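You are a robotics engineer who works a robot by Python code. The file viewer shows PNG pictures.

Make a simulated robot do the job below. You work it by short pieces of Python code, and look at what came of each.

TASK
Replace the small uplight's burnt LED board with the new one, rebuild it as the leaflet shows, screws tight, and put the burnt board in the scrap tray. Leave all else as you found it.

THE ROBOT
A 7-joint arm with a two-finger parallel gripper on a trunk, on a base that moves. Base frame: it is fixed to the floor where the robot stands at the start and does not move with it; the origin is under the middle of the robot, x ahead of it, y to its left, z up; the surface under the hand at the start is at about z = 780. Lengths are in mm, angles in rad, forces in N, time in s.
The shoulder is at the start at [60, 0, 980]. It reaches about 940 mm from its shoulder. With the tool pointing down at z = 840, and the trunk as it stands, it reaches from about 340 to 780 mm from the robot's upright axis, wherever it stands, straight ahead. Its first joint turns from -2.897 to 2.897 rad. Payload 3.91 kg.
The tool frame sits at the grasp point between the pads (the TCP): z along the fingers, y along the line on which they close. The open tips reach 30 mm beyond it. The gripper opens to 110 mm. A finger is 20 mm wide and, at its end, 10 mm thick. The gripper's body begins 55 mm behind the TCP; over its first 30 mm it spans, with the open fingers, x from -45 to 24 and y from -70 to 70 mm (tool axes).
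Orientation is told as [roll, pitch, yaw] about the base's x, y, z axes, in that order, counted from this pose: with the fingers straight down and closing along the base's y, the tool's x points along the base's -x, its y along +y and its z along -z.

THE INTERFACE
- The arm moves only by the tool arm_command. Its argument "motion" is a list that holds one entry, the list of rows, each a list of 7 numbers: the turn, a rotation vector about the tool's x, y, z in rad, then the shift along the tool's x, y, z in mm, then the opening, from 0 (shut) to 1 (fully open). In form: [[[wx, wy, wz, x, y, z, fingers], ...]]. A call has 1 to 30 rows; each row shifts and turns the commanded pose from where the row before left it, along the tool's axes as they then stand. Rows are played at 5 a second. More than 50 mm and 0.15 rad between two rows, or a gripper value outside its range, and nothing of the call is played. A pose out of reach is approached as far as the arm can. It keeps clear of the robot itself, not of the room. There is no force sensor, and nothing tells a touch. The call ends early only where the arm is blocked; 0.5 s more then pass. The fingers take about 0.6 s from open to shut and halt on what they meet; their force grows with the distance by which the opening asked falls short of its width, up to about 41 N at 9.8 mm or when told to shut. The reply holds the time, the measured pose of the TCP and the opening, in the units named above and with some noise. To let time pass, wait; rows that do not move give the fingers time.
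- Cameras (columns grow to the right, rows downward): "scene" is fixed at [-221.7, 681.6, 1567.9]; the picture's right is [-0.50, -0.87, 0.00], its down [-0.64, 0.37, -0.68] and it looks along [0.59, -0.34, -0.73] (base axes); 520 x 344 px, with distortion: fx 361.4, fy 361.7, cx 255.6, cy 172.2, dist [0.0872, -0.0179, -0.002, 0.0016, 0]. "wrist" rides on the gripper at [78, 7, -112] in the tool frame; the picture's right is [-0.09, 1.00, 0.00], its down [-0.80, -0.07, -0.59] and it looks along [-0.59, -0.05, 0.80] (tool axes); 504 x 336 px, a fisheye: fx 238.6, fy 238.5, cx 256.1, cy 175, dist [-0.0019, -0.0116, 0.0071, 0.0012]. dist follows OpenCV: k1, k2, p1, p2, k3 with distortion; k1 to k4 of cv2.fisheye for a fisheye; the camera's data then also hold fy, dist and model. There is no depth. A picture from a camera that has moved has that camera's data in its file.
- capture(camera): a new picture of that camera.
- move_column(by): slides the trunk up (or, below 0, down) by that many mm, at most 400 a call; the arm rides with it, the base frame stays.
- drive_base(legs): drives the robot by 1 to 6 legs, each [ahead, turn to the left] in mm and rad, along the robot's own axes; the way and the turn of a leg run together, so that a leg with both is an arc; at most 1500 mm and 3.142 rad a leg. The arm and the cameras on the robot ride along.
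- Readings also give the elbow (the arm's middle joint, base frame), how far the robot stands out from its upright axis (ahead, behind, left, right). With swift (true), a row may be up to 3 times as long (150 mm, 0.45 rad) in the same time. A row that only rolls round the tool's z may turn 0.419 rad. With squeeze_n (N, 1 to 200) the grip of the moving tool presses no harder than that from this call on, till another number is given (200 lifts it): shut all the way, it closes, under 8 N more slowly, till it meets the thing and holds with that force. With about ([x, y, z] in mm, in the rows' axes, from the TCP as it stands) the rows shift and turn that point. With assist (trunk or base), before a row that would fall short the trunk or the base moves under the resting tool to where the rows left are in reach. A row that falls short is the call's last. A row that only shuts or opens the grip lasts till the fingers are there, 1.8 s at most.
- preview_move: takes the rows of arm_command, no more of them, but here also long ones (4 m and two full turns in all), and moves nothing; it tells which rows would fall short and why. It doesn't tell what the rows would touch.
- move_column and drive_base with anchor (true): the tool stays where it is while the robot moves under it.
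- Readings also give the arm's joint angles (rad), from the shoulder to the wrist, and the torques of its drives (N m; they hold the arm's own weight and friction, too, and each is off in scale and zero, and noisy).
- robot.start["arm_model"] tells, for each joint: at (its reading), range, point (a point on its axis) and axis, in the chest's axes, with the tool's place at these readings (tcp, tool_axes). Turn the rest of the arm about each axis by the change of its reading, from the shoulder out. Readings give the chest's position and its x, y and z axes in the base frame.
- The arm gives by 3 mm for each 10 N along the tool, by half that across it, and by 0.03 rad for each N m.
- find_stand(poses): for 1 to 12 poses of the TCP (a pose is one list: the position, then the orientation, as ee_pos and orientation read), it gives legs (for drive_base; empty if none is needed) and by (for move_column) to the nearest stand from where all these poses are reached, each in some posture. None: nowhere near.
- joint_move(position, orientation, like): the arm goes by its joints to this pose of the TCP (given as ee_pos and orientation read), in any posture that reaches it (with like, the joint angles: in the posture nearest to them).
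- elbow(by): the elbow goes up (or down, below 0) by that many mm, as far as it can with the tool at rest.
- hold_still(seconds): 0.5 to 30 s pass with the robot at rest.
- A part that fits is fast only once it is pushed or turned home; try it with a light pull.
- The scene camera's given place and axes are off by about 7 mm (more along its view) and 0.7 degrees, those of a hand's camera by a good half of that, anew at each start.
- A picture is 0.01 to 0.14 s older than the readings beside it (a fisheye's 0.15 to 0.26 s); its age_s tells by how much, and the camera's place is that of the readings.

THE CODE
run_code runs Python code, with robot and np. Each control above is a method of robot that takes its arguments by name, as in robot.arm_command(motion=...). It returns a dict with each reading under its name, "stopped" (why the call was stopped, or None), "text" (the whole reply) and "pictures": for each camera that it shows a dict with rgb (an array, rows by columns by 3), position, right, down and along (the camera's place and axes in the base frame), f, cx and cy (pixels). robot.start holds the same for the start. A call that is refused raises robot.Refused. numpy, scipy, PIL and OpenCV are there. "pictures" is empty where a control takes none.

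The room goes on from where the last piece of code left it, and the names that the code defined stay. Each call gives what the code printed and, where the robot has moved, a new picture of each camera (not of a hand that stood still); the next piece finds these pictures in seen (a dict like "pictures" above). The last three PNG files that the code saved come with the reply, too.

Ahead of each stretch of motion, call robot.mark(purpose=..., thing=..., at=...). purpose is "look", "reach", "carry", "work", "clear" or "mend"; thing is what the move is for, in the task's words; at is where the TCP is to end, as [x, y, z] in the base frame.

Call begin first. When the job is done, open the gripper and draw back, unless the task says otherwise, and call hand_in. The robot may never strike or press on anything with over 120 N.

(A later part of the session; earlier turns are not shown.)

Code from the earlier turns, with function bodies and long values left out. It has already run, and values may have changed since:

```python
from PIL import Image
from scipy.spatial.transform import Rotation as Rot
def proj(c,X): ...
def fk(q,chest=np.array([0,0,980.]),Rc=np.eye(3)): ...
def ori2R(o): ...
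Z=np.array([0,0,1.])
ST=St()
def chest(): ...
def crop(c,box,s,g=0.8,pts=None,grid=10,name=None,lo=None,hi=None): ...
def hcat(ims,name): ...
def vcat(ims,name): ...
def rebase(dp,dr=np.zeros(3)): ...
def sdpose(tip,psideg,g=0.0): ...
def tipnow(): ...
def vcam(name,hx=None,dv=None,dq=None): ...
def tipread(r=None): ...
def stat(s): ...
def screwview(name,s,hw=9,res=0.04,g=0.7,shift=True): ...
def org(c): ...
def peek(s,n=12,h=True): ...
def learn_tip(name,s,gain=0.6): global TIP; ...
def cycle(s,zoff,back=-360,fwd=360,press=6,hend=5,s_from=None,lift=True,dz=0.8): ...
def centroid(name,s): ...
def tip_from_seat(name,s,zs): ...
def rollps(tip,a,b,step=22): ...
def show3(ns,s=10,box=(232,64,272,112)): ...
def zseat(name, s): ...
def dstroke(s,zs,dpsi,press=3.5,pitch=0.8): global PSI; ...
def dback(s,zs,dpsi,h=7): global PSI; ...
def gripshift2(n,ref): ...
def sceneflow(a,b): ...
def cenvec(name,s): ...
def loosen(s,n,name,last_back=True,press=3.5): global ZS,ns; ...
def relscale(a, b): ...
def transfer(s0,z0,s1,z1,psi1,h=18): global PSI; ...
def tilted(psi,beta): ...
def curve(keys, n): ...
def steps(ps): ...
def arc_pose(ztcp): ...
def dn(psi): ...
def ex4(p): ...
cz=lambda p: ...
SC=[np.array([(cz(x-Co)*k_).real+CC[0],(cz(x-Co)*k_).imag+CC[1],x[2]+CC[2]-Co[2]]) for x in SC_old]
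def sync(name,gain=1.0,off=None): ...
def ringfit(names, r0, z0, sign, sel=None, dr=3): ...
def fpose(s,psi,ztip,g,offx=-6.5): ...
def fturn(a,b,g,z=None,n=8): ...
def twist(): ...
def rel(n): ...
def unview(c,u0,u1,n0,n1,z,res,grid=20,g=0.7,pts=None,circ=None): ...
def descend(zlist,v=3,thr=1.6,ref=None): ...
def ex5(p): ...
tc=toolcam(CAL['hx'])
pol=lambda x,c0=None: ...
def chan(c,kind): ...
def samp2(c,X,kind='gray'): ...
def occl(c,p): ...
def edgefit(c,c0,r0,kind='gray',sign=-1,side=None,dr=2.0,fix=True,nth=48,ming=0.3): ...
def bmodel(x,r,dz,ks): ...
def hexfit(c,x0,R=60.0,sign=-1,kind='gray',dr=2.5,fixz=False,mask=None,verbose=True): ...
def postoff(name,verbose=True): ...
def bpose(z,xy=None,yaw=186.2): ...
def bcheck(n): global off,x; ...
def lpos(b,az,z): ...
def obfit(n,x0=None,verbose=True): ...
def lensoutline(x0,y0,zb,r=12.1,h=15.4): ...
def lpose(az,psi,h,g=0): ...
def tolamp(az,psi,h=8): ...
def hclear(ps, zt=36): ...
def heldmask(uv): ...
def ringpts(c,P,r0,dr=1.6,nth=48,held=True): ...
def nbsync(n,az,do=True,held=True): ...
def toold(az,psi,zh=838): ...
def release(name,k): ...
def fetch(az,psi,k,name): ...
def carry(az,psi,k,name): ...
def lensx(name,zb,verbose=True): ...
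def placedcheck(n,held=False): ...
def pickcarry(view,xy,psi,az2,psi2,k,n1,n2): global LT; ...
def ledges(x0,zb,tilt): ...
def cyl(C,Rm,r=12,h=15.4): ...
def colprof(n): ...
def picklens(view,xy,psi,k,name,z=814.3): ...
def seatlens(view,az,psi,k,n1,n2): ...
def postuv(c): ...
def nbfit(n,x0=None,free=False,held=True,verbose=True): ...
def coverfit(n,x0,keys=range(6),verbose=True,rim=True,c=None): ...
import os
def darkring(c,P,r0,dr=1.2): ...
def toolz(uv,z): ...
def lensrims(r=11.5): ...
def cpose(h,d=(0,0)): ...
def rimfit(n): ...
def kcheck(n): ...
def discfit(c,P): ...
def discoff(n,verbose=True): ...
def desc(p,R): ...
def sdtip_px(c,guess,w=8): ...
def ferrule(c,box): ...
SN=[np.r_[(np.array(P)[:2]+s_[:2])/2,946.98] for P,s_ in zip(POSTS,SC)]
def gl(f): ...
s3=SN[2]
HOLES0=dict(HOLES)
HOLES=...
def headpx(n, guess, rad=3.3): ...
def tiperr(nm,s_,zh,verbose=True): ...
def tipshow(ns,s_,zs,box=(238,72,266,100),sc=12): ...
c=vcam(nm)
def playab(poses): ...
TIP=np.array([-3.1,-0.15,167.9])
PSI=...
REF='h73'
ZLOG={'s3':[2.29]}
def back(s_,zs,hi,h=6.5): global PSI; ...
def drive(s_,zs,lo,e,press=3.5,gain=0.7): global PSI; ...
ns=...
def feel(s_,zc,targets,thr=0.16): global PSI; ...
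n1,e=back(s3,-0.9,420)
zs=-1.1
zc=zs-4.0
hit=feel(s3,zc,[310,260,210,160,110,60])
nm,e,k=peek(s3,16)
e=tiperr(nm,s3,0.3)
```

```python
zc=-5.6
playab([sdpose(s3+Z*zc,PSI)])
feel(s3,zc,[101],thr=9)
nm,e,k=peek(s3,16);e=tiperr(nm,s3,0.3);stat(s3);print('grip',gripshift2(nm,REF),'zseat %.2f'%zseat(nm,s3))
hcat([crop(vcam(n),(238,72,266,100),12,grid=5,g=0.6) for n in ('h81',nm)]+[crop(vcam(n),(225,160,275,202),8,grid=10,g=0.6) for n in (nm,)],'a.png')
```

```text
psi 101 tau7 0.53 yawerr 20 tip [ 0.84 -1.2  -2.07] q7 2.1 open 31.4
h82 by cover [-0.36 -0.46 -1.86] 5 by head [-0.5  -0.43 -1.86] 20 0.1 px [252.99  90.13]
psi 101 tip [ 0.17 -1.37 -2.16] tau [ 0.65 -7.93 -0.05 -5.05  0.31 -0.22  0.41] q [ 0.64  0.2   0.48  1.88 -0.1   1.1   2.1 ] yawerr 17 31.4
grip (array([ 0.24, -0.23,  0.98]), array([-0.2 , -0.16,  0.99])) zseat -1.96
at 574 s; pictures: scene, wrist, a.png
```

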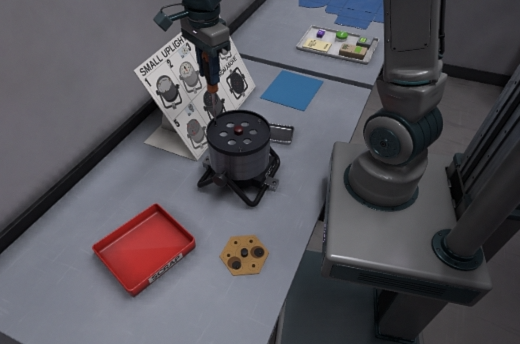

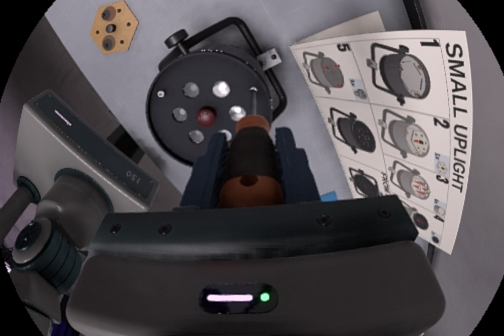

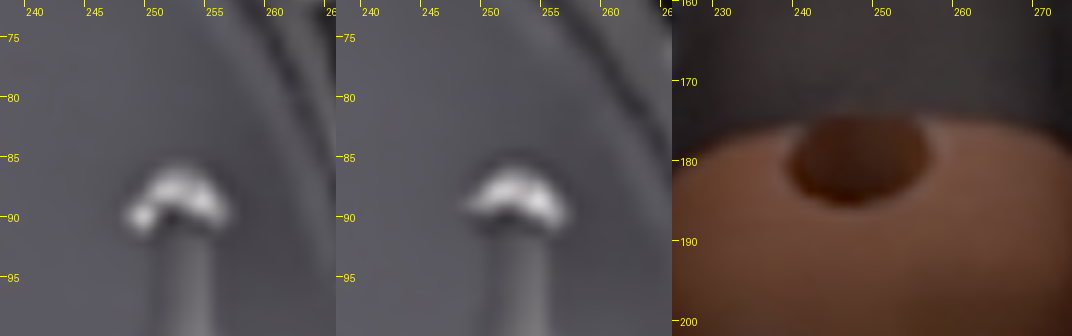

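```python
last=None
for i,(p,R,r) in enumerate(ST.log):
    if 314<r['clock']<349:
        s_=desc(p,R)
        if s_!=last: print(i,r['clock'],s_,'open',r['opening'],'tau',r['joint torques'])
        last=s_
HN=HOLES;HOLES=HOLES0
rows=[]
for S_,nn in ((SC[0],('cover1','c1','c2','k9')),(SC[1],('cover1','c1','c5','k9')),(SC[2],('cover1','c1','c5','k9'))):
    hcat([screwview(n,S_+Z*(0 if n=='cover1' else 4),hw=7,res=0.05,g=0.6) for n in nn],'t.png');rows.append(Image.open('t.png').copy())
HOLES=HN;vcat(rows,'a.png');os.remove('t.png')
```

```text
152 314.2 p [420.7 366.5 975.5] psi 156 tilt 90.0 open 22.7 tau [0.14, -11.42, -0.37, -5.51, 0.05, 0.08, 0.02]
154 315.4 p [420.7 366.5 979.5] psi 156 tilt 90.0 open 22.7 tau [0.53, -11.12, 0.03, -6.05, 0.17, 0.14, -0.04]
155 316.3 p [420.7 366.5 985.5] psi 156 tilt 90.0 open 22.9 tau [-0.36, -14.58, 0.31, -7.51, 0.26, 0.07, -0.11]
157 318.2 p [420.7 366.5 975.8] psi 156 tilt 90.0 open 22.9 tau [0.4, -10.65, 0.19, -4.81, 0.15, -0.05, -0.03]
159 320.1 p [ 420.7  366.5 1003.8] psi 156 tilt 90.0 open 33.4 tau [0.43, -11.06, -0.44, -5.83, 0.0, 0.01, -0.02]
161 322.0 p [467.5 404.1 994. ] psi 186 tilt 90.0 open 13.2 tau [0.73, -13.21, -0.08, -6.28, 0.0, 0.08, -0.01]
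163 323.7 p [467.8 404.4 975.3] psi 186 tilt 90.0 open 13.2 tau [0.12, -13.9, -0.37, -5.98, 0.1, -0.01, -0.01]
166 326.8 p [471.6 399.1 975.3] psi 246 tilt 90.0 open 7.9 tau [-0.26, -12.42, 1.38, -5.72, 0.29, 0.12, -0.03]
167 327.5 p [471.6 399.1 978.3] psi 246 tilt 90.0 open 7.9 tau [-0.09, -17.63, 0.88, -8.17, 0.28, 0.15, 0.02]
169 328.7 p [471.6 399.1 975.9] psi 246 tilt 90.0 open 13.7 tau [0.56, -13.61, 0.03, -5.9, 0.12, -0.01, -0.04]
170 331.6 p [467.8 404.4 975.3] psi 186 tilt 90.0 open 7.8 tau [-0.61, -14.19, -0.57, -6.13, 0.04, 0.06, 0.03]
171 333.7 p [471.6 399.1 978.3] psi 246 tilt 90.0 open 7.8 tau [-0.24, -14.38, 0.05, -5.47, 0.12, -0.02, 0.05]
172 334.3 p [471.6 399.1 975.9] psi 246 tilt 90.0 open 13.0 tau [0.0, -14.21, -0.1, -5.46, 0.02, -0.01, 0.01]
173 336.8 p [467.8 404.4 975.3] psi 186 tilt 90.0 open 8.0 tau [-1.62, -13.76, 0.53, -6.83, 0.33, -0.22, 0.02]
174 338.9 p [471.6 399.1 978.3] psi 246 tilt 90.0 open 7.9 tau [0.63, -13.47, 0.33, -6.08, -0.05, 0.02, 0.02]
176 340.0 p [471.4 398.8 975.7] psi 246 tilt 90.0 open 7.9 tau [-0.14, -13.88, 0.07, -6.23, 0.03, 0.0, 0.05]
178 341.1 p [472.2 399.2 976.8] psi 246 tilt 90.0 open 14.1 tau [0.11, -13.89, 0.44, -5.97, 0.06, 0.04, 0.04]
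179 344.3 p [420.7 366.5 975.5] psi 156 tilt 90.0 open 41.8 tau [0.12, -11.59, -0.47, -5.35, 0.07, -0.01, -0.07]
181 345.7 p [420.7 366.5 975.2] psi 156 tilt 90.0 open 22.9 tau [-0.01, -11.69, -0.37, -5.71, -0.12, -0.22, 0.06]
183 347.6 p [420.7 366.5 986.2] psi 156 tilt 90.0 open 22.9 tau [-0.04, -11.19, -0.49, -6.16, 0.04, 0.11, 0.05]
at 574 s; pictures: a.png
```

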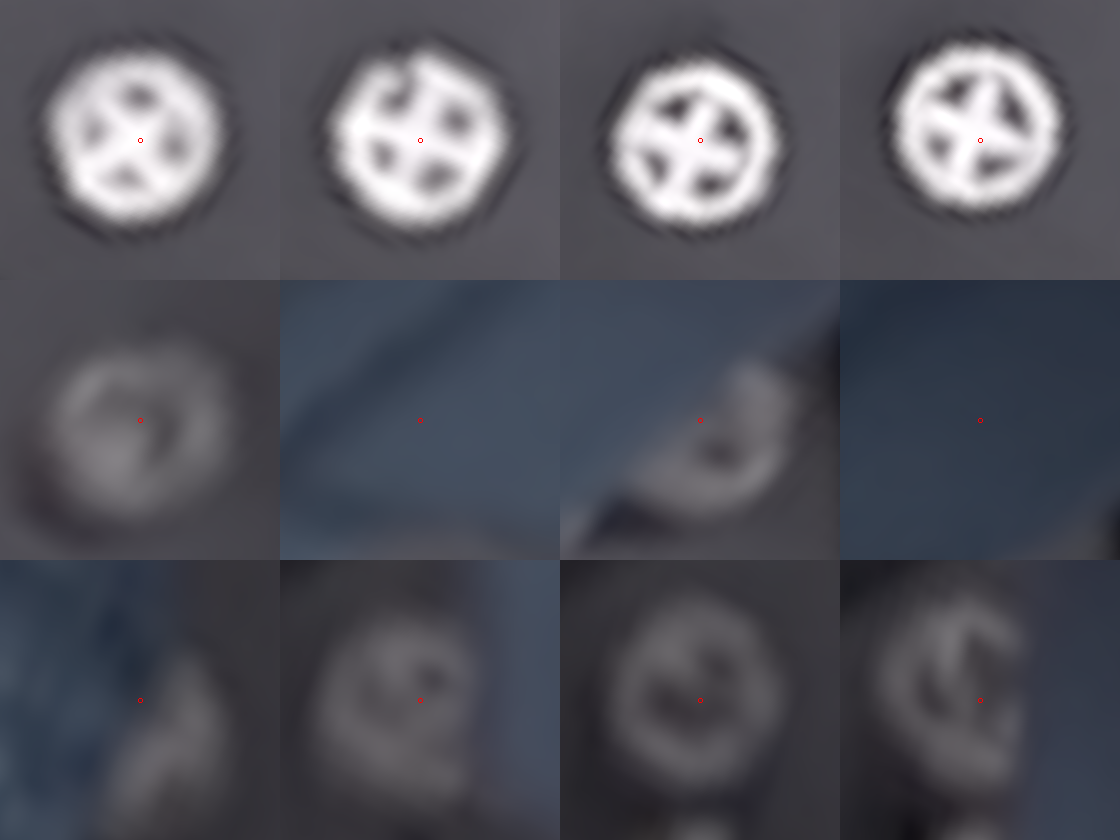

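```python
zc=-6.0
playab([sdpose(s3+Z*zc,PSI)])
tq=0.53
for a in (91,81,71):
    feel(s3,zc,[a],thr=9);t7=ST.r['joint torques'][6]
    if t7>0.8 or t7<tq+0.03: break
    tq=t7
nm,e,k=peek(s3,16);e=tiperr(nm,s3,0.3);stat(s3);print('grip',gripshift2(nm,REF),'zseat %.2f'%zseat(nm,s3))
hcat([crop(vcam(n),(238,72,266,100),12,grid=5,g=0.6) for n in ('h82',nm)]+[crop(vcam(n),(225,160,275,202),8,grid=10,g=0.6) for n in (nm,)],'a.png')
```

```text
psi 91 tau7 0.6 yawerr 19 tip [ 0.34 -0.69 -0.87] q7 2.271 open 31.4
psi 81 tau7 0.65 yawerr 21 tip [-0.71  0.77 -0.29] q7 2.429 open 31.4
psi 71 tau7 0.75 yawerr 28 tip [ 0.56  0.36 -1.48] q7 2.602 open 31.4
h83 by cover [-0.39 -0.19 -1.4 ] 2 by head [-0.17  0.25 -1.4 ] 23 0.24 px [252.74  90.44]
psi 71 tip [ 0.39  0.52 -1.48] tau [ 1.16 -7.84 -0.73 -4.63  0.17 -0.31  0.64] q [ 0.63  0.2   0.46  1.88 -0.09  1.09  2.6 ] yawerr 26 31.4
grip (array([ 0.36, -0.32,  0.97]), array([-0.2 , -0.09,  1.  ])) zseat -1.46
at 577 s; pictures: scene, wrist, a.png
```

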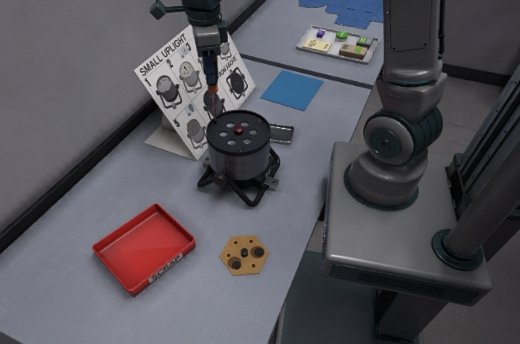

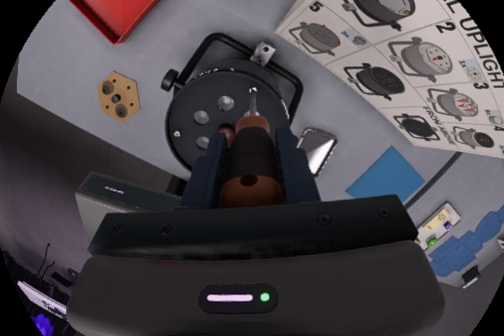

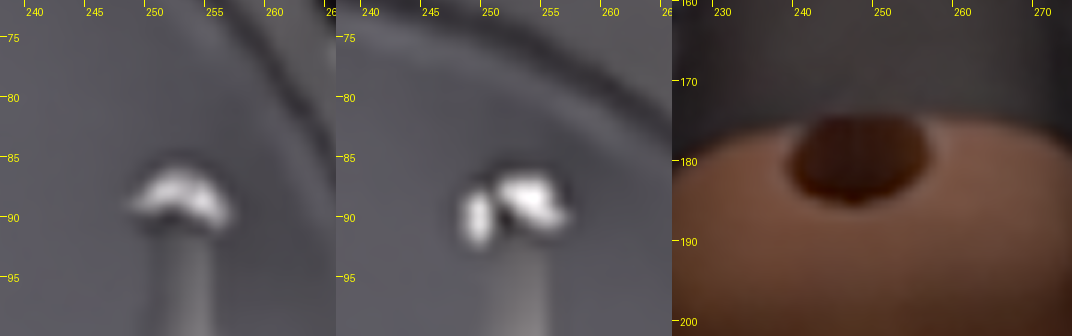

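```python
s2=SN[1]
ps=[sdpose(s3+Z*(-3),PSI+3)];PSI+=3
ps+=transfer(s3,-1.8,s2,8.5,410)
steps(ps);print(np.round([p+R@TIP-s3 for p,R,g in ps],1)[[0,1,2,3,6,10,14,-2,-1]])
robot.mark(purpose='carry',thing='screwdriver',at=list(sdpose(s2+Z*2,410)[0]))
playab(ps);PSI=410
nm,e,k=peek(s2,24);e=tiperr(nm,s2,4.1);stat(s2);print(gripshift2(nm,REF))
c=vcam(nm);hcat([crop(c,(238,72,266,100),14,grid=5,g=0.6,pts=proj(tc,TIP)),crop(c,(160,50,350,170),3.4,grid=20,g=0.6,pts=proj(c,list(HOLES.values())+SN))],'a.png')
```

```text
max turn 0.362 max shift 13.7 20
[[   0.     0.    -3. ]
 [   0.     0.     0.2]
 [   0.     0.     6.2]
 [   0.     0.     8.5]
 [  -5.5  -12.4   14.1]
 [ -24.7  -55.9   17.2]
 [ -42.7  -96.6   16.2]
 [ -46.1 -104.4   10.6]
 [ -46.1 -104.4    8.5]]
Traceback (most recent call last):
  File "code192", line 6, in <module>
    playab(ps);PSI=410
    ~~~~~~^^^^
  File "code182", line 6, in playab
    r=robot.arm_command(motion=[rows],about=[float(v) for v in TIP])
Refused: row 4 steps farther than a row can; nothing moved
at 577 s; pictures: scene, wrist
```

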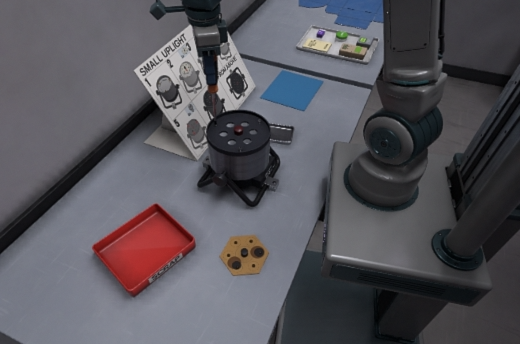

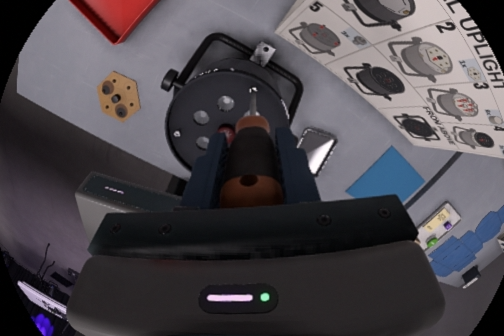

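```python
def transfer2(sa,za,sb,zb,psi0,psi1,h=15):
    ps=[sdpose(sa+Z*(za-1.2),psi0+3),sdpose(sa+Z*(za+3),psi0+3),sdpose(sa+Z*(za+10),psi0+5)];a=psi0+5
    for m,z in ((0.08,h-2),(0.28,h),(0.52,h+1),(0.76,h),(0.94,h-2.5),(1.0,zb)):
        a+=8.3;ps.append(sdpose(sa+(sb-sa)*m+Z*z,a))
    return ps+rollps(sb+Z*zb,a,psi1)
ps=transfer2(s3,-1.8,s2,9.0,71,410);steps(ps)
playab(ps);PSI=410
nm,e,k=peek(s2,24);e=tiperr(nm,s2,4.1);stat(s2);print(gripshift2(nm,REF))
c=vcam(nm);hcat([crop(c,(238,72,266,100),14,grid=5,g=0.6,pts=proj(tc,TIP)),crop(c,(160,50,350,170),3.4,grid=20,g=0.6,pts=proj(c,list(HOLES.values())+SN))],'a.png')
```

```text
max turn 0.376 max shift 27.7 23
h84 by cover [ 0.81 -0.25 10.06] 6 by head [ 1.3  -0.2  10.06] 23 0.2 px [251.69  89.21]
psi 410 tip [0.86 0.58 9.62] tau [ 0.48 13.2   6.61 -5.32  0.07  0.03  0.04] q [-1.49 -0.97 -1.13  2.14 -0.85  1.56 -2.54] yawerr -4 31.4
(array([0.23, 0.03, 0.98]), array([-0.09, -0.03,  1.  ]))
at 584 s; pictures: scene, wrist, a.png
```

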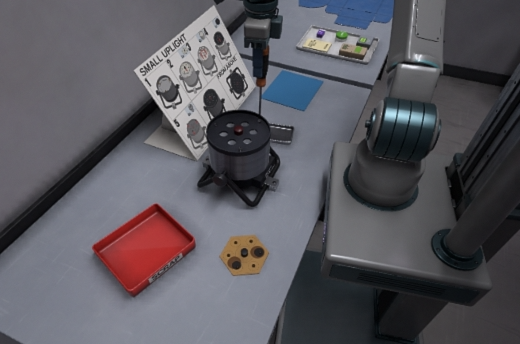

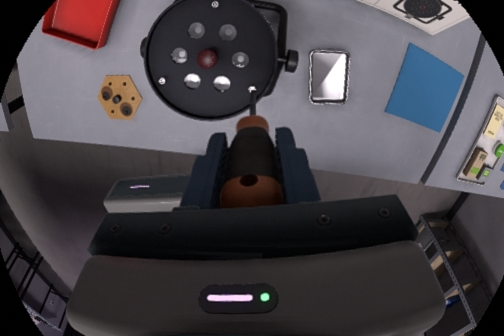

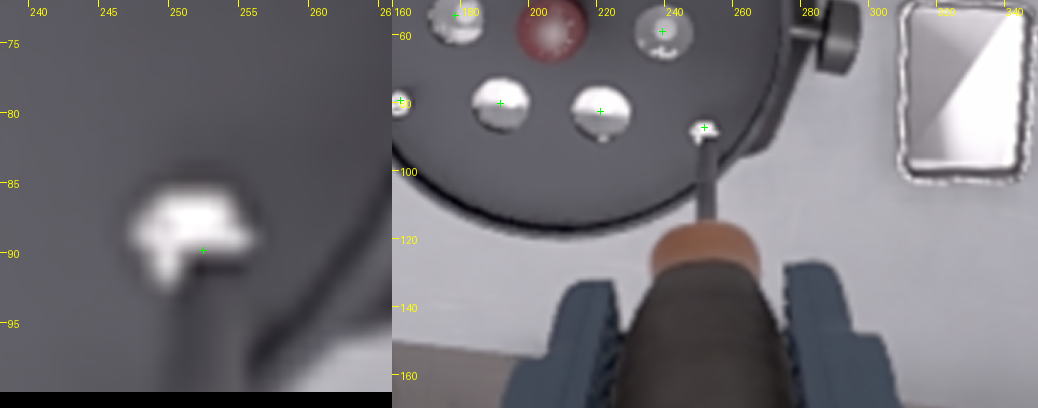

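```python
def startscrew(s_,e,hi):
    global PSI
    rebase((s_+e-tipnow())*np.array([0.8,0.8,0.6]))
    playab([sdpose(s_+Z*8,PSI),sdpose(s_+Z*6.0,PSI)]);n1,e,k=peek(s_,24);e=tiperr(n1,s_,4.1)
    if np.hypot(*e[:2])>1.6: print('off');return n1,None,e
    rebase((s_+e-tipnow())*np.array([0.6,0.6,0.5]))
    robot.mark(purpose='work',thing='screw',at=list(sdpose(s_+Z*2,PSI)[0]))
    playab([sdpose(s_+Z*z,hi-a) for z,a in ((4.3,0),(2,2),(-0.3,8),(-0.6,16))]+rollps(s_+Z*(-0.6),hi-16,hi-100));PSI=hi-100
    n2,e,k=peek(s_,24);e=tiperr(n2,s_,4.0);stat(s_);print('grip',gripshift2(n2,REF),'zseat %.2f'%zseat(n2,s_));tipshow([n1,n2],s_,0);return n1,n2,e
n1,n2,e=startscrew(s2,e,410)
```

```text
h85 by cover [-0.02 -0.    5.39] 6 by head [-0.06 -0.29  5.39] 23 0.06 px [252.41  89.44]
h86 by cover [-0.3   1.41  3.59] 2 by head [-0.14  0.78  3.59] 22 0.12 px [252.81  89.44]
psi 310 tip [-0.41  0.28  3.42] tau [-0.02  6.88  1.76 -2.86  0.04 -0.13  0.01] q [-1.22 -0.51 -1.26  2.15 -0.52  1.21 -1.22] yawerr 2 31.4
grip (array([ 0.49, -0.51,  0.95]), array([-0.19,  0.06,  0.98])) zseat 3.49
at 588 s; pictures: scene, wrist, a.png
```

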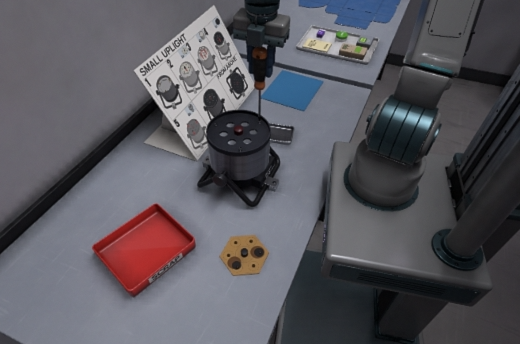

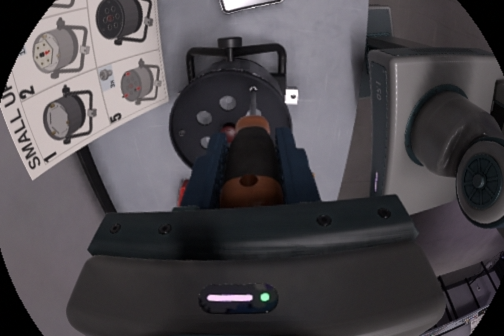

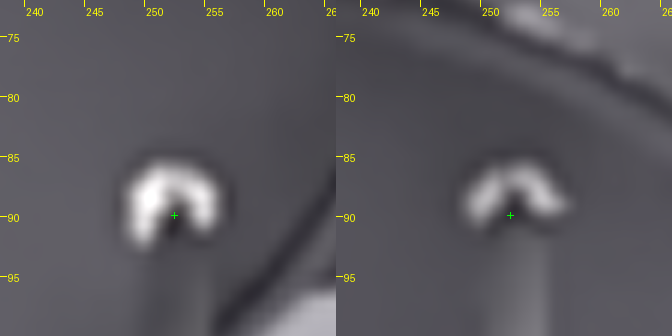

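```python
rebase((s2+e-tipnow())*np.array([0.5,0.5,0]))
playab([sdpose(s2+Z*(-1.0),PSI)]+rollps(s2+Z*(-1.0),PSI,50));PSI=50
n0,e,k=peek(s2,16);e=tiperr(n0,s2,3.3);stat(s2);z=zseat(n0,s2);print('zseat',z);ZLOG['s2']=[z]
n1,e=back(s2,2.2,410);assert np.hypot(*e[:2])<2.4
n2,e,z=drive(s2,1.9,50,e);ZLOG['s2'].append(z);tipshow([n0,n1,n2],s2,0)
```

```text
h87 by cover [-1.19 -0.58  2.52] 6 by head [-0.62 -0.65  2.52] 23 0.1 px [252.51  89.39]
psi 50 tip [-2.15 -1.41  2.74] tau [ 0.26 -2.7   0.3  -5.49  0.14 -0.41 -0.01] q [-0.36 -0.09 -0.71  2.15 -0.07  1.06  2.81] yawerr 1 31.4
zseat 2.565497683309445
h88 by cover [-0.25 -0.44  8.26] 6 by head [-0.51 -0.77  8.26] 23 0.1 px [252.41  88.31]
h89 by cover [-1.55 -1.06  1.6 ] 6 by head [-1.55 -0.98  1.6 ] 16 0.2 px [252.87  88.85]
psi 50 tip [-0.24 -0.88  1.53] tau [ 0.17 -2.09  0.39 -5.3   0.19 -0.81 -0.02] q [-0.39 -0.08 -0.73  2.15 -0.07  1.06  2.81] yawerr 3 31.4
grip (array([ 0.21, -0.44,  0.98]), array([-0.15,  0.85,  0.99])) zseat 1.55 vis 1.60
at 602 s; pictures: scene, wrist, a.png
```

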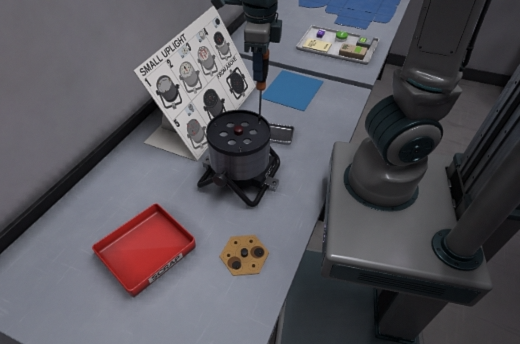

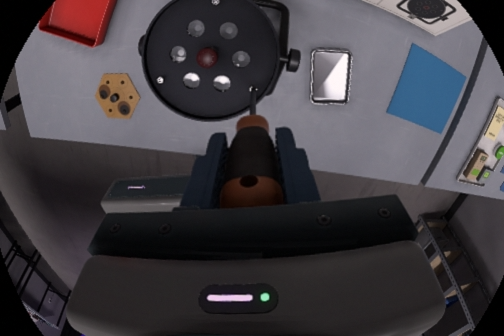

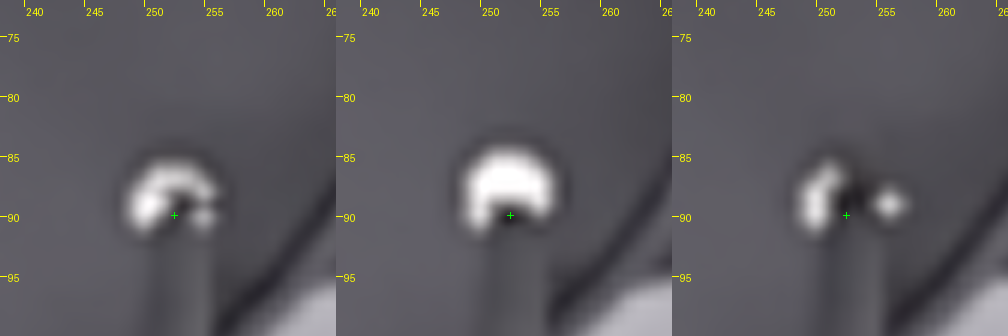

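```python
TIPREF=np.array([-3.1,-0.15,167.9])
def updtip(n):
    global TIP
    f_,h_=gripshift2(n,REF);s_,d_=np.linalg.solve([[1.15,-0.3],[0.4,0.42]],[h_[1],f_[1]]);TIP=TIPREF+np.array([-d_,0,-s_]);print('TIP',TIP)
def back(s_,zs,hi,h=6.5):
    global PSI
    playab([sdpose(s_+Z*(zs+1.5),PSI),sdpose(s_+Z*(zs+h),PSI)]+rollps(s_+Z*(zs+h),PSI,hi));PSI=hi
    nm,e,k=peek(s_,16);updtip(nm);e=tiperr(nm,s_,zs+2);return nm,e
updtip(n2);ns=[]
for zs in (1.5,0.7):
    n1,e=back(s2,zs,410)
    assert np.hypot(*e[:2])<2.4
    n2,e,z=drive(s2,zs-0.2,50,e);ZLOG['s2'].append(z);ns+=[n1,n2];updtip(n2)
tipshow(ns,s2,0,sc=9);print(ZLOG)
```

```text
TIP [ -1.7   -0.15 167.53]
TIP [ -1.7   -0.15 167.55]
h90 by cover [-0.12 -0.59  7.97] 6 by head [-0.23 -1.05  7.97] 23 0.16 px [251.97  87.22]
h91 by cover [-1.58 -1.28  1.7 ] 5 by head [-0.49 -0.96  1.7 ] 19 0.34 px [252.14  88.27]
psi 50 tip [-1.58 -2.05  3.19] tau [-0.15 -2.47  0.63 -5.5   0.28 -0.65  0.03] q [-0.44 -0.09 -0.78  2.15 -0.08  1.06  2.82] yawerr 2 31.4
grip (array([ 0.15, -1.07,  0.98]), array([-0.1 ,  1.63,  0.99])) zseat 2.16 vis 1.70
TIP [  0.02  -0.15 167.3 ]
TIP [ -0.01  -0.15 167.33]
h92 by cover [0.93 0.68 6.74] 6 by head [0.71 0.09 6.74] 23 0.15 px [251.96  87.19]
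h93 by cover [-2.   -1.62  0.69] 6 by head [-1.86 -2.    0.69] 8 0.05 px [252.21  85.68]
psi 50 tip [-1.67 -2.42  1.  ] tau [-0.32 -2.91  0.81 -6.23  0.42 -0.96  0.  ] q [-0.42 -0.09 -0.77  2.16 -0.07  1.06  2.81] yawerr 4 31.4
grip (array([ 0.16, -1.71,  0.98]), array([0.11, 2.38, 0.99])) zseat 0.76 vis 0.69
TIP [  1.74  -0.15 167.09]
{'s3': [2.29, np.float64(1.511621063210555), np.float64(-0.14949980841254273), np.float64(-0.8355891836687306)], 's2': [np.float64(2.565497683309445), np.float64(1.5473338781233679), np.float64(2.1642122751181887), np.float64(0.7635012767636908)]}
at 622 s; pictures: scene, wrist, a.png
```

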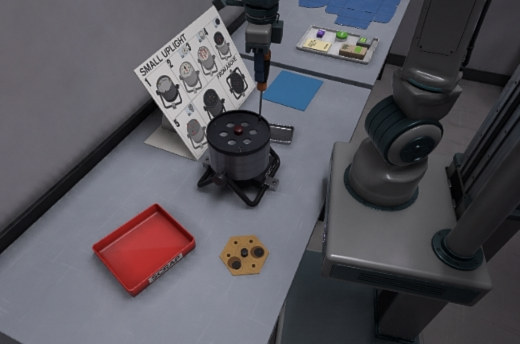

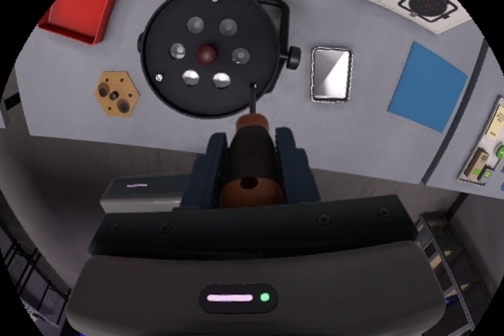

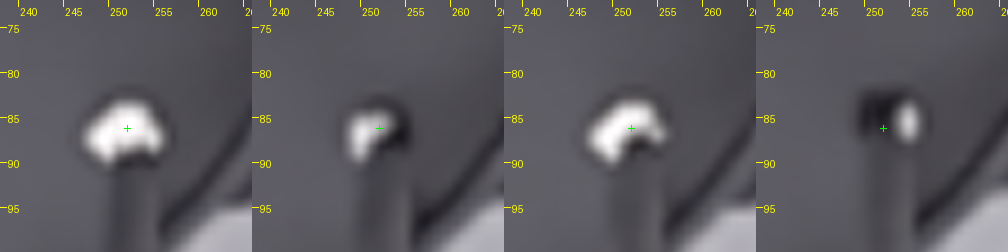

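```python
def sideload():
    r=ST.r;q=np.array(r['joint angles']);p_,R_,P_,A_=fk(q,*chest());t_=p_+R_@TIP;J=np.cross(A_,t_-P_)/1000;tau=np.array(r['joint torques'])
    return -np.linalg.solve(J[[4,5]][:,:2],tau[[4,5]])
def feel(s_,zc,targets,thr=0.16,vis=False):
    global PSI
    for a in targets:
        playab(rollps(s_+Z*zc,PSI,a));PSI=a;r=ST.r;ye=1000*Rot.from_matrix(ori2R(r['orientation'])@ST.R.T).as_rotvec()[2]
        print('psi',a,'tau7',r['joint torques'][6],'yawerr %.0f'%ye,'tip',tipread()-s_,'side force',sideload())
        if abs(r['joint torques'][6])>thr: return True
    return False
print('side force now',sideload())
n1,e=back(s2,0.3,410);print('free side force',sideload(),'cmd',tipnow()-s2,'read',tipread()-s2)
rebase((s2+e-tipnow())*np.array([0.8,0.8,0.4]))
playab([sdpose(s2+Z*4.5,PSI),sdpose(s2+Z*3.2,PSI)]);n2,e,k=peek(s2,16);e=tiperr(n2,s2,1.2);tipshow([n1,n2],s2,0)
```

```text
side force now [-1.53 -2.45]
TIP [  1.54  -0.15 167.08]
h94 by cover [-0.63  0.07  6.44] 6 by head [-0.82 -0.41  6.44] 23 0.11 px [252.44  84.88]
free side force [ 0.06 -0.13] cmd [-0.13 -0.15  6.82] read [-0.71  0.15  5.85]
h95 by cover [-0.35  0.66  3.76] 6 by head [0.3  0.72 3.76] 22 0.25 px [252.44  86.47]
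at 628 s; pictures: scene, wrist, a.png
```

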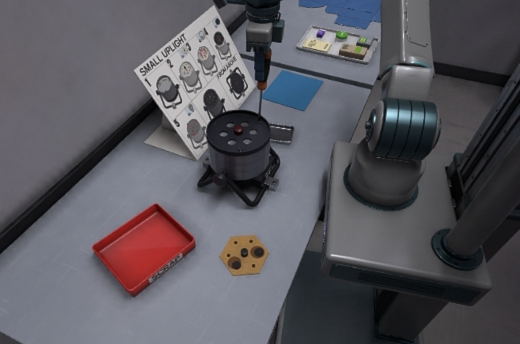

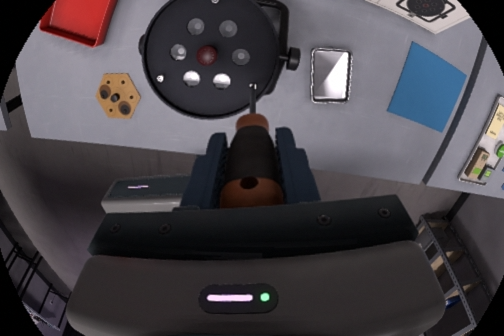

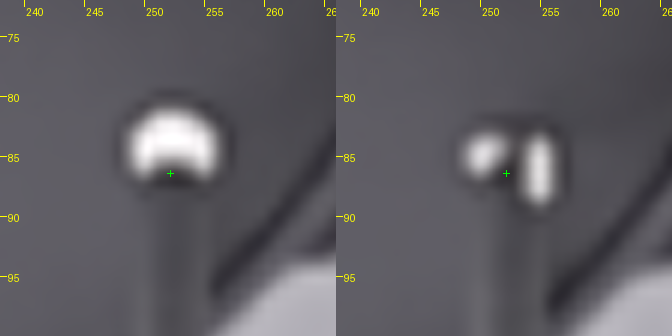

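```python
rebase(np.array([0,0.4,0.2]));zc=-3.3
playab([sdpose(s2+Z*1,PSI),sdpose(s2+Z*(-1.5),PSI),sdpose(s2+Z*zc,PSI)]);print('seated',tipread()-s2,sideload())
hit=feel(s2,zc,[320,230,140,90,50])
nm,e,k=peek(s2,16);e=tiperr(nm,s2,0.3);stat(s2);print(hit,'grip',gripshift2(nm,REF),'zseat %.2f'%zseat(nm,s2));updtip(nm);tipshow([nm],s2,0)
```

```text
seated [-1.52 -1.5  -0.06] [-0.88 -1.34]
psi 320 tau7 0.05 yawerr 4 tip [-0.7   0.81  1.65] side force [-0.68 -0.28]
psi 230 tau7 0.0 yawerr 3 tip [ 0.91  0.82 -0.26] side force [0.65 0.54]
psi 140 tau7 0.06 yawerr 2 tip [ 1.36 -1.84 -0.16] side force [ 0.37 -1.06]
psi 90 tau7 -0.03 yawerr -0 tip [-0.61 -1.63 -1.56] side force [ 0.02 -1.76]
psi 50 tau7 -0.02 yawerr 1 tip [-1.04 -0.   -0.46] side force [-1.22 -1.69]
h96 by cover [-1.25 -0.93 -0.36] 6 by head [-1.73 -0.72 -0.36] 23 0.2 px [252.77  85.21]
psi 50 tip [-1.03 -0.39 -0.46] tau [-0.19 -2.19  0.89 -5.64  0.15 -0.67  0.02] q [-0.49 -0.1  -0.84  2.16 -0.09  1.06  2.83] yawerr 0 31.4
False grip (array([ 0.13, -1.92,  0.98]), array([0.07, 2.61, 0.99])) zseat -0.42
TIP [  2.29  -0.15 167.04]
at 636 s; pictures: scene, wrist, a.png
```

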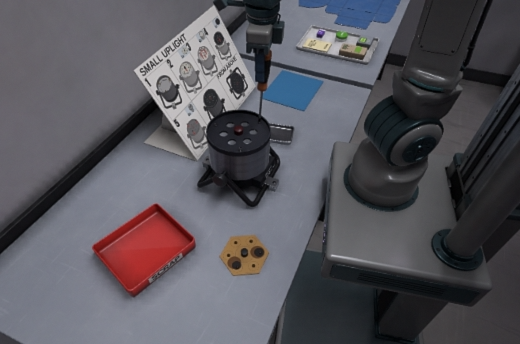

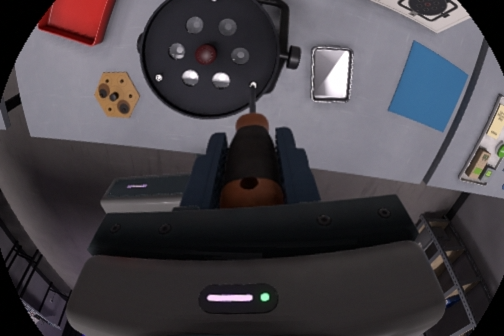

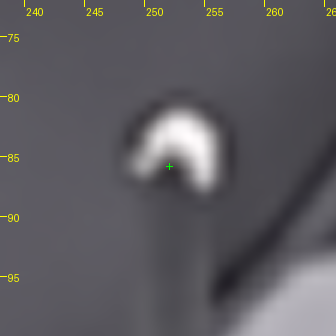

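```python
n1,e=back(s2,-0.6,320);assert np.hypot(*e[:2])<2.4
rebase((s2+e-tipnow())*np.array([0.7,0.7,0.4]));zs=-0.9;zc=zs-4.0
playab([sdpose(s2+Z*(zs+3),PSI),sdpose(s2+Z*(zs-0.3),PSI),sdpose(s2+Z*zc,PSI)])
hit=feel(s2,zc,[270,230,190,150,110,70])
nm,e,k=peek(s2,16);e=tiperr(nm,s2,0.3);stat(s2);print(hit,'grip',gripshift2(nm,REF),'zseat %.2f'%zseat(nm,s2));tipshow([n1,nm],s2,0)
```

```text
TIP [  2.93  -0.15 167.34]
h97 by cover [ 1.15 -0.52  6.3 ] 4 by head [ 1.24 -0.34  6.3 ] 23 0.14 px [252.64  85.12]
psi 270 tau7 0.06 yawerr 4 tip [ 0.16 -0.99 -0.54] side force [-0.23  0.52]
psi 230 tau7 0.14 yawerr 1 tip [ 0.25 -0.54 -1.33] side force [-0.25 -0.18]
psi 190 tau7 0.26 yawerr 12 tip [ 0.41 -0.23 -0.83] side force [ 0.47 -1.01]
h98 by cover [ 0.8   0.27 -1.24] 6 by head [ 0.49 -0.54 -1.24] 23 0.23 px [252.56  85.27]
psi 190 tip [ 0.67 -0.33 -0.83] tau [ 0.3   2.14  0.58 -3.78  0.36  0.12  0.28] q [-0.97 -0.22 -1.22  2.16 -0.24  1.07  0.55] yawerr 9 31.4
True grip (array([ 0.56, -2.31,  0.98]), array([0.3 , 2.49, 0.97])) zseat -1.14
at 645 s; pictures: scene, wrist, a.png
```

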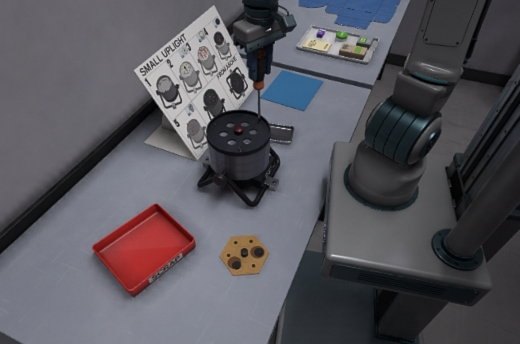

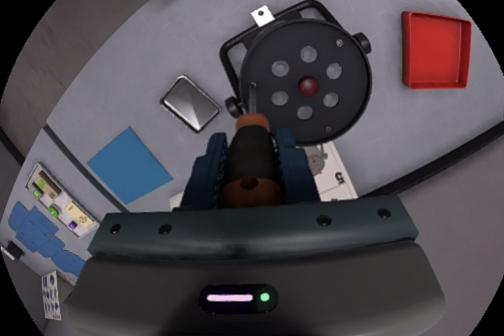

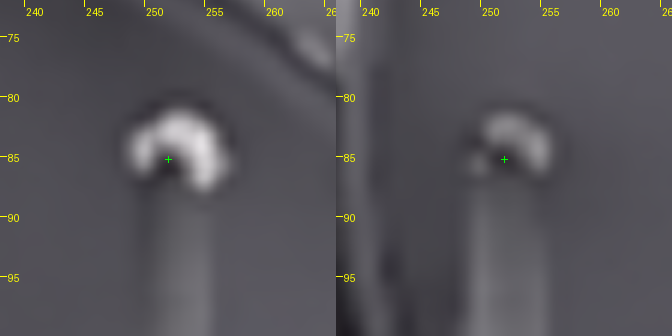

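```python
def snug(s_,zc,lo,target=0.66,step=20):
    tq=ST.r['joint torques'][6]
    while PSI>lo+5:
        d_=float(np.clip((target+0.05-tq)/0.008,8,step));feel(s_,zc,[max(lo,PSI-d_)],thr=9);t7=ST.r['joint torques'][6]
        if t7>=target: return True
        if t7<tq-0.12: print('torque fell');return False
        tq=t7
    return False
zc=-5.5;playab([sdpose(s2+Z*zc,PSI)])
ok=snug(s2,zc,55)
nm,e,k=peek(s2,16);e=tiperr(nm,s2,0.3);stat(s2);print(ok,'grip',gripshift2(nm,REF),'zseat %.2f'%zseat(nm,s2));tipshow([nm],s2,0)
```

```text
psi 170.0 tau7 0.59 yawerr 23 tip [ 0.74 -0.18 -0.13] side force [ 0.42 -0.88]
psi 155.0 tau7 0.71 yawerr 21 tip [ 0.68 -0.33 -0.14] side force [ 0.62 -1.65]
h99 by cover [ 0.41 -0.27 -0.41] 6 by head [ 0.48 -0.02 -0.41] 22 0.16 px [251.88  85.1 ]
psi 155.0 tip [ 0.66  0.04 -0.14] tau [ 0.71  0.78 -0.35 -3.51  0.63 -0.1   0.72] q [-0.79 -0.15 -1.09  2.16 -0.16  1.05  1.05] yawerr 19 31.4
True grip (array([-0.28, -2.15,  0.98]), array([0.26, 2.43, 0.97])) zseat -0.35
at 648 s; pictures: scene, wrist, a.png
```

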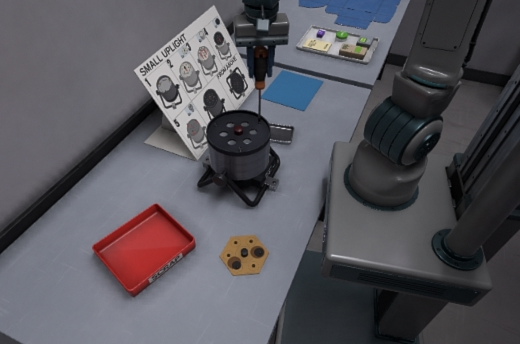

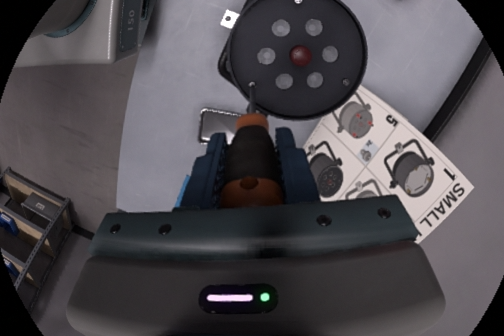

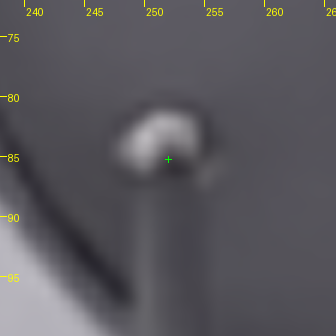

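```python
s1=SN[0]
ps=transfer2(s2,-1.0,s1,9.0,155,430);steps(ps)
robot.mark(purpose='carry',thing='screwdriver',at=list(sdpose(s1+Z*2,430)[0]))
playab(ps);PSI=430
nm,e,k=peek(s1,24);updtip(nm);e=tiperr(nm,s1,4.1);stat(s1)
c=vcam(nm);hcat([crop(c,(238,72,266,100),14,grid=5,g=0.6,pts=proj(tc,TIP)),crop(c,(190,20,380,140),3.4,grid=20,g=0.6,pts=proj(c,list(HOLES.values())+SN))],'a.png')
```

```text
max turn 0.377 max shift 27.9 20
TIP [  2.7   -0.15 167.19]
h100 by cover [0.19 0.43 9.  ] 5 by head [0.25 0.57 9.  ] 23 0.15 px [252.13  84.96]
psi 430 tip [0.77 1.08 8.33] tau [ 0.39 14.    6.84 -5.16  0.04  0.04  0.05] q [-1.86 -1.04 -1.1   2.15 -0.88  1.62 -2.49] yawerr -3 31.4
at 653 s; pictures: scene, wrist, a.png
```

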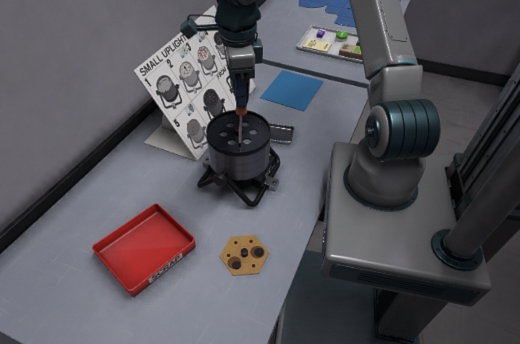

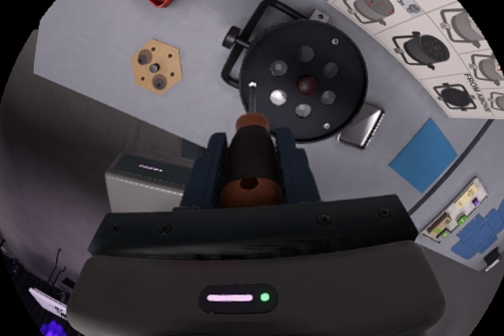

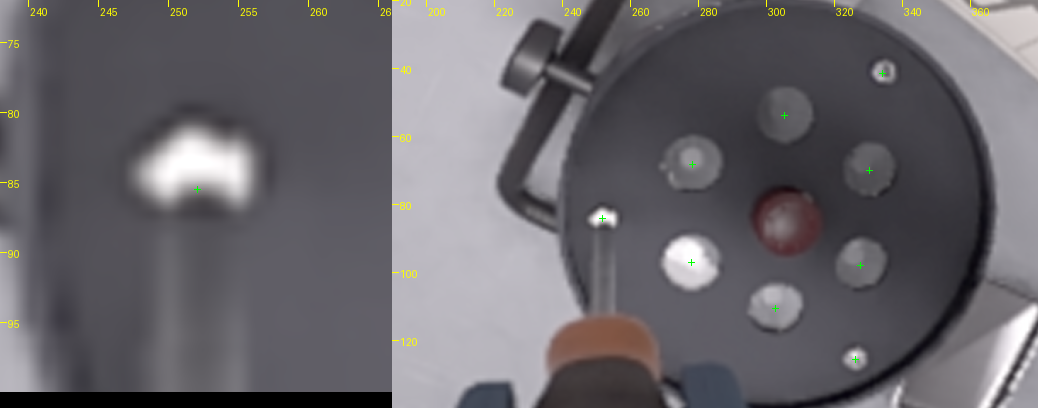

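```python
def rollsoft(tip,a,b):
    # slower where the elbow swings (high psi)
    out=[];x_=a;first=True
    while x_>b+1e-6:
        st=(12 if x_>300 else 16 if x_>200 else 20)*(0.6 if first else 1);first=False
        if x_-b<st*1.5: st=(x_-b) if x_-b<st*0.7 else (x_-b)*0.62
        x_-=st;out.append(sdpose(tip,x_))
    return out
rebase((s1+e-tipnow())*np.array([0.7,0.7,0.5]))
playab([sdpose(s1+Z*7.5,PSI),sdpose(s1+Z*6.0,PSI)]);n1,e,k=peek(s1,24);e=tiperr(n1,s1,4.1)
assert np.hypot(*e[:2])<1.6
rebase((s1+e-tipnow())*np.array([0.6,0.6,0.5]))
robot.mark(purpose='work',thing='screw',at=list(sdpose(s1+Z*2,PSI)[0]))
playab([sdpose(s1+Z*z,430-a) for z,a in ((4.3,0),(2,2),(-0.3,8),(-0.8,16))]+rollsoft(s1+Z*(-0.8),414,70));PSI=70
n2,e,k=peek(s1,24);updtip(n2);e=tiperr(n2,s1,3.4);stat(s1);z=zseat(n2,s1);print('zseat %.2f'%z,sideload());ZLOG['s1']=[z];tipshow([n1,n2],s1,0)
```

```text
h101 by cover [-0.2  -0.53  6.05] 5 by head [-0.9   0.15  6.05] 23 0.3 px [252.84  84.89]
TIP [  2.81  -0.15 167.22]
h102 by cover [-0.   -0.64  2.36] 4 by head [-0.3  -0.35  2.36] 16 0.35 px [252.18  85.27]
psi 70 tip [-0.16  0.37  2.41] tau [-0.11 -3.07  0.29 -6.32 -0.04 -0.22  0.02] q [-0.74 -0.1  -0.74  2.17 -0.09  1.05  2.82] yawerr -2 31.4
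zseat 2.34 [-0.46 -0.39]
at 660 s; pictures: scene, wrist, a.png
```

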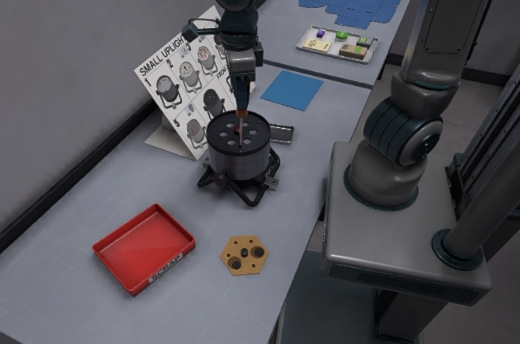

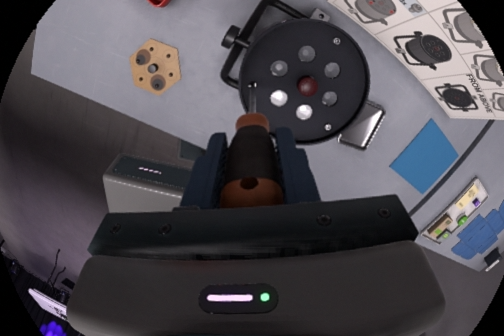

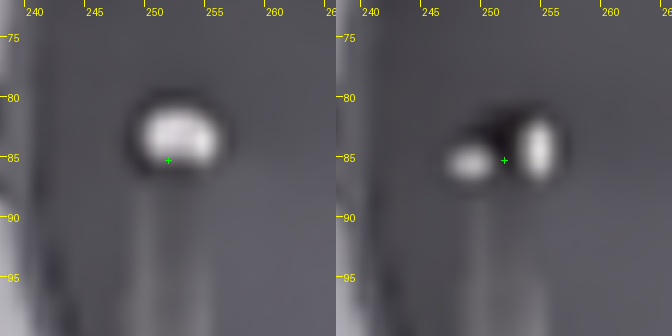

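```python
def drive(s_,zs,lo,e,press=3.0,gain=0.7):
    global PSI
    rebase((s_+e-tipnow())*np.array([gain,gain,0.4]))
    zc=zs-press-0.4*(PSI-lo)/360
    playab([sdpose(s_+Z*(zs+3),PSI),sdpose(s_+Z*(zs-0.3),PSI),sdpose(s_+Z*zc,PSI)]+rollsoft(s_+Z*zc,PSI,lo));PSI=lo
    nm,e,k=peek(s_,16);updtip(nm);e=tiperr(nm,s_,zs+1.2);stat(s_);z=zseat(nm,s_);print('zseat %.2f'%z,'side',sideload());return nm,e,z
ns=[]
for zs in (2.2,1.4):
    n1,e=back(s1,zs,430)
    assert np.hypot(*e[:2])<2.4
    n2,e,z=drive(s1,zs-0.2,70,e);ZLOG['s1'].append(z);ns+=[n1,n2]
tipshow(ns,s1,0,sc=9);print(ZLOG['s1'])
```

```text
TIP [  2.78  -0.15 167.23]
h103 by cover [-0.13  0.65  8.  ] 5 by head [-0.42  0.5   8.  ] 23 0.31 px [252.6   84.85]
TIP [  2.86  -0.15 167.27]
h104 by cover [ 0.27 -0.72  0.91] 4 by head [0.11 0.66 0.91] 22 0.42 px [252.22  86.37]
psi 70 tip [ 1.   -0.53  0.85] tau [-0.22 -2.42  0.38 -6.29 -0.05 -0.11 -0.01] q [-0.83 -0.12 -0.83  2.17 -0.1   1.05  2.83] yawerr -2 31.4
zseat 1.09 side [-0.3  -0.14]
TIP [  2.79  -0.15 167.29]
h105 by cover [ 0.15 -0.33  8.06] 5 by head [-0.18 -0.41  8.06] 23 0.14 px [252.09  84.08]
TIP [  3.04  -0.15 167.3 ]
h106 by cover [ 0.26 -0.68  0.19] 4 by head [0.09 0.15 0.19] 21 0.44 px [252.04  85.82]
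psi 70 tip [ 0.   -0.47  0.33] tau [ 0.08 -2.52  0.8  -6.08  0.01 -0.09  0.03] q [-0.81 -0.12 -0.81  2.17 -0.1   1.05  2.83] yawerr -1 31.4
zseat 0.21 side [-0.12 -0.21]
[np.float64(2.343374776455221), np.float64(1.0912387675733726), np.float64(0.20716184172488283)]
at 683 s; pictures: scene, wrist, a.png
```

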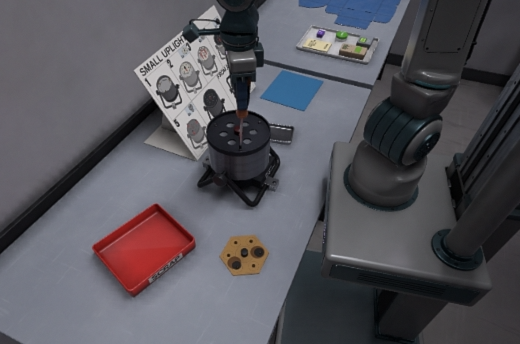

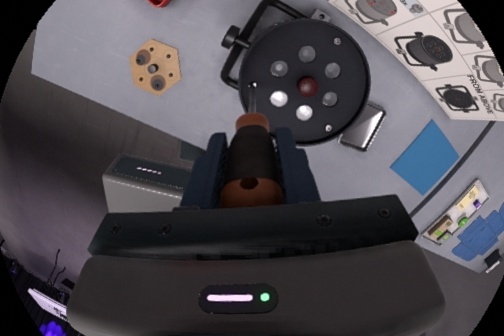

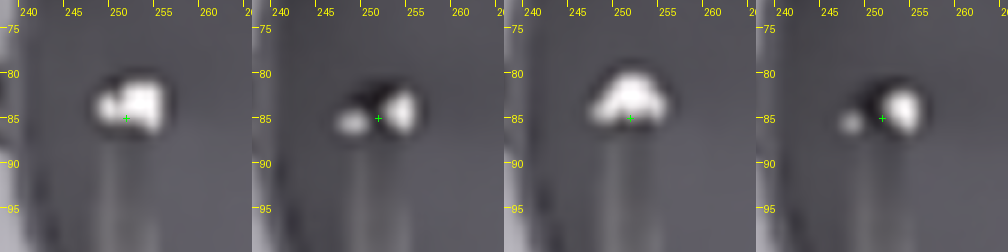

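```python
ns=[]
for zs in (0.3,-0.5):
    n1,e=back(s1,zs,430)
    assert np.hypot(*e[:2])<2.4
    n2,e,z=drive(s1,zs-0.2,70,e);ZLOG['s1'].append(z);ns+=[n1,n2]
    if abs(ST.r['joint torques'][6])>0.2: break
tipshow(ns,s1,0,sc=9);print(ZLOG['s1'])
```

```text
TIP [  2.96  -0.15 167.31]
h107 by cover [0.19 0.19 6.65] 5 by head [-0.85  0.07  6.65] 23 0.15 px [252.77  84.13]
TIP [  3.1   -0.15 167.36]
h108 by cover [ 0.28 -0.57 -0.43] 4 by head [ 0.02  0.45 -0.43] 21 0.19 px [252.2   85.84]
psi 70 tip [-0.71 -0.12 -0.04] tau [-0.02 -2.66  0.46 -5.52 -0.05 -0.15  0.02] q [-0.78 -0.1  -0.79  2.17 -0.08  1.05  2.82] yawerr -1 31.4
zseat -0.33 side [-0.37 -0.22]
TIP [  2.95  -0.15 167.37]
h109 by cover [ 0.8  -0.54  5.6 ] 4 by head [ 0.28 -1.04  5.6 ] 23 0.16 px [251.51  83.77]
TIP [  3.22  -0.15 167.39]
h110 by cover [ 0.16 -0.53 -0.84] 4 by head [ 1.34 -0.57 -0.84] 21 0.31 px [250.8   85.37]
psi 70 tip [ 0.75 -0.38 -1.26] tau [ 0.07 -2.25  0.52 -5.44 -0.05 -0.3   0.02] q [-0.78 -0.11 -0.78  2.17 -0.09  1.04  2.82] yawerr 1 31.4
zseat -1.01 side [-0.63 -0.53]
[np.float64(2.343374776455221), np.float64(1.0912387675733726), np.float64(0.20716184172488283), np.float64(-0.32955909348356727), np.float64(-1.0092733907727052)]
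at 706 s; pictures: scene, wrist, a.png
```

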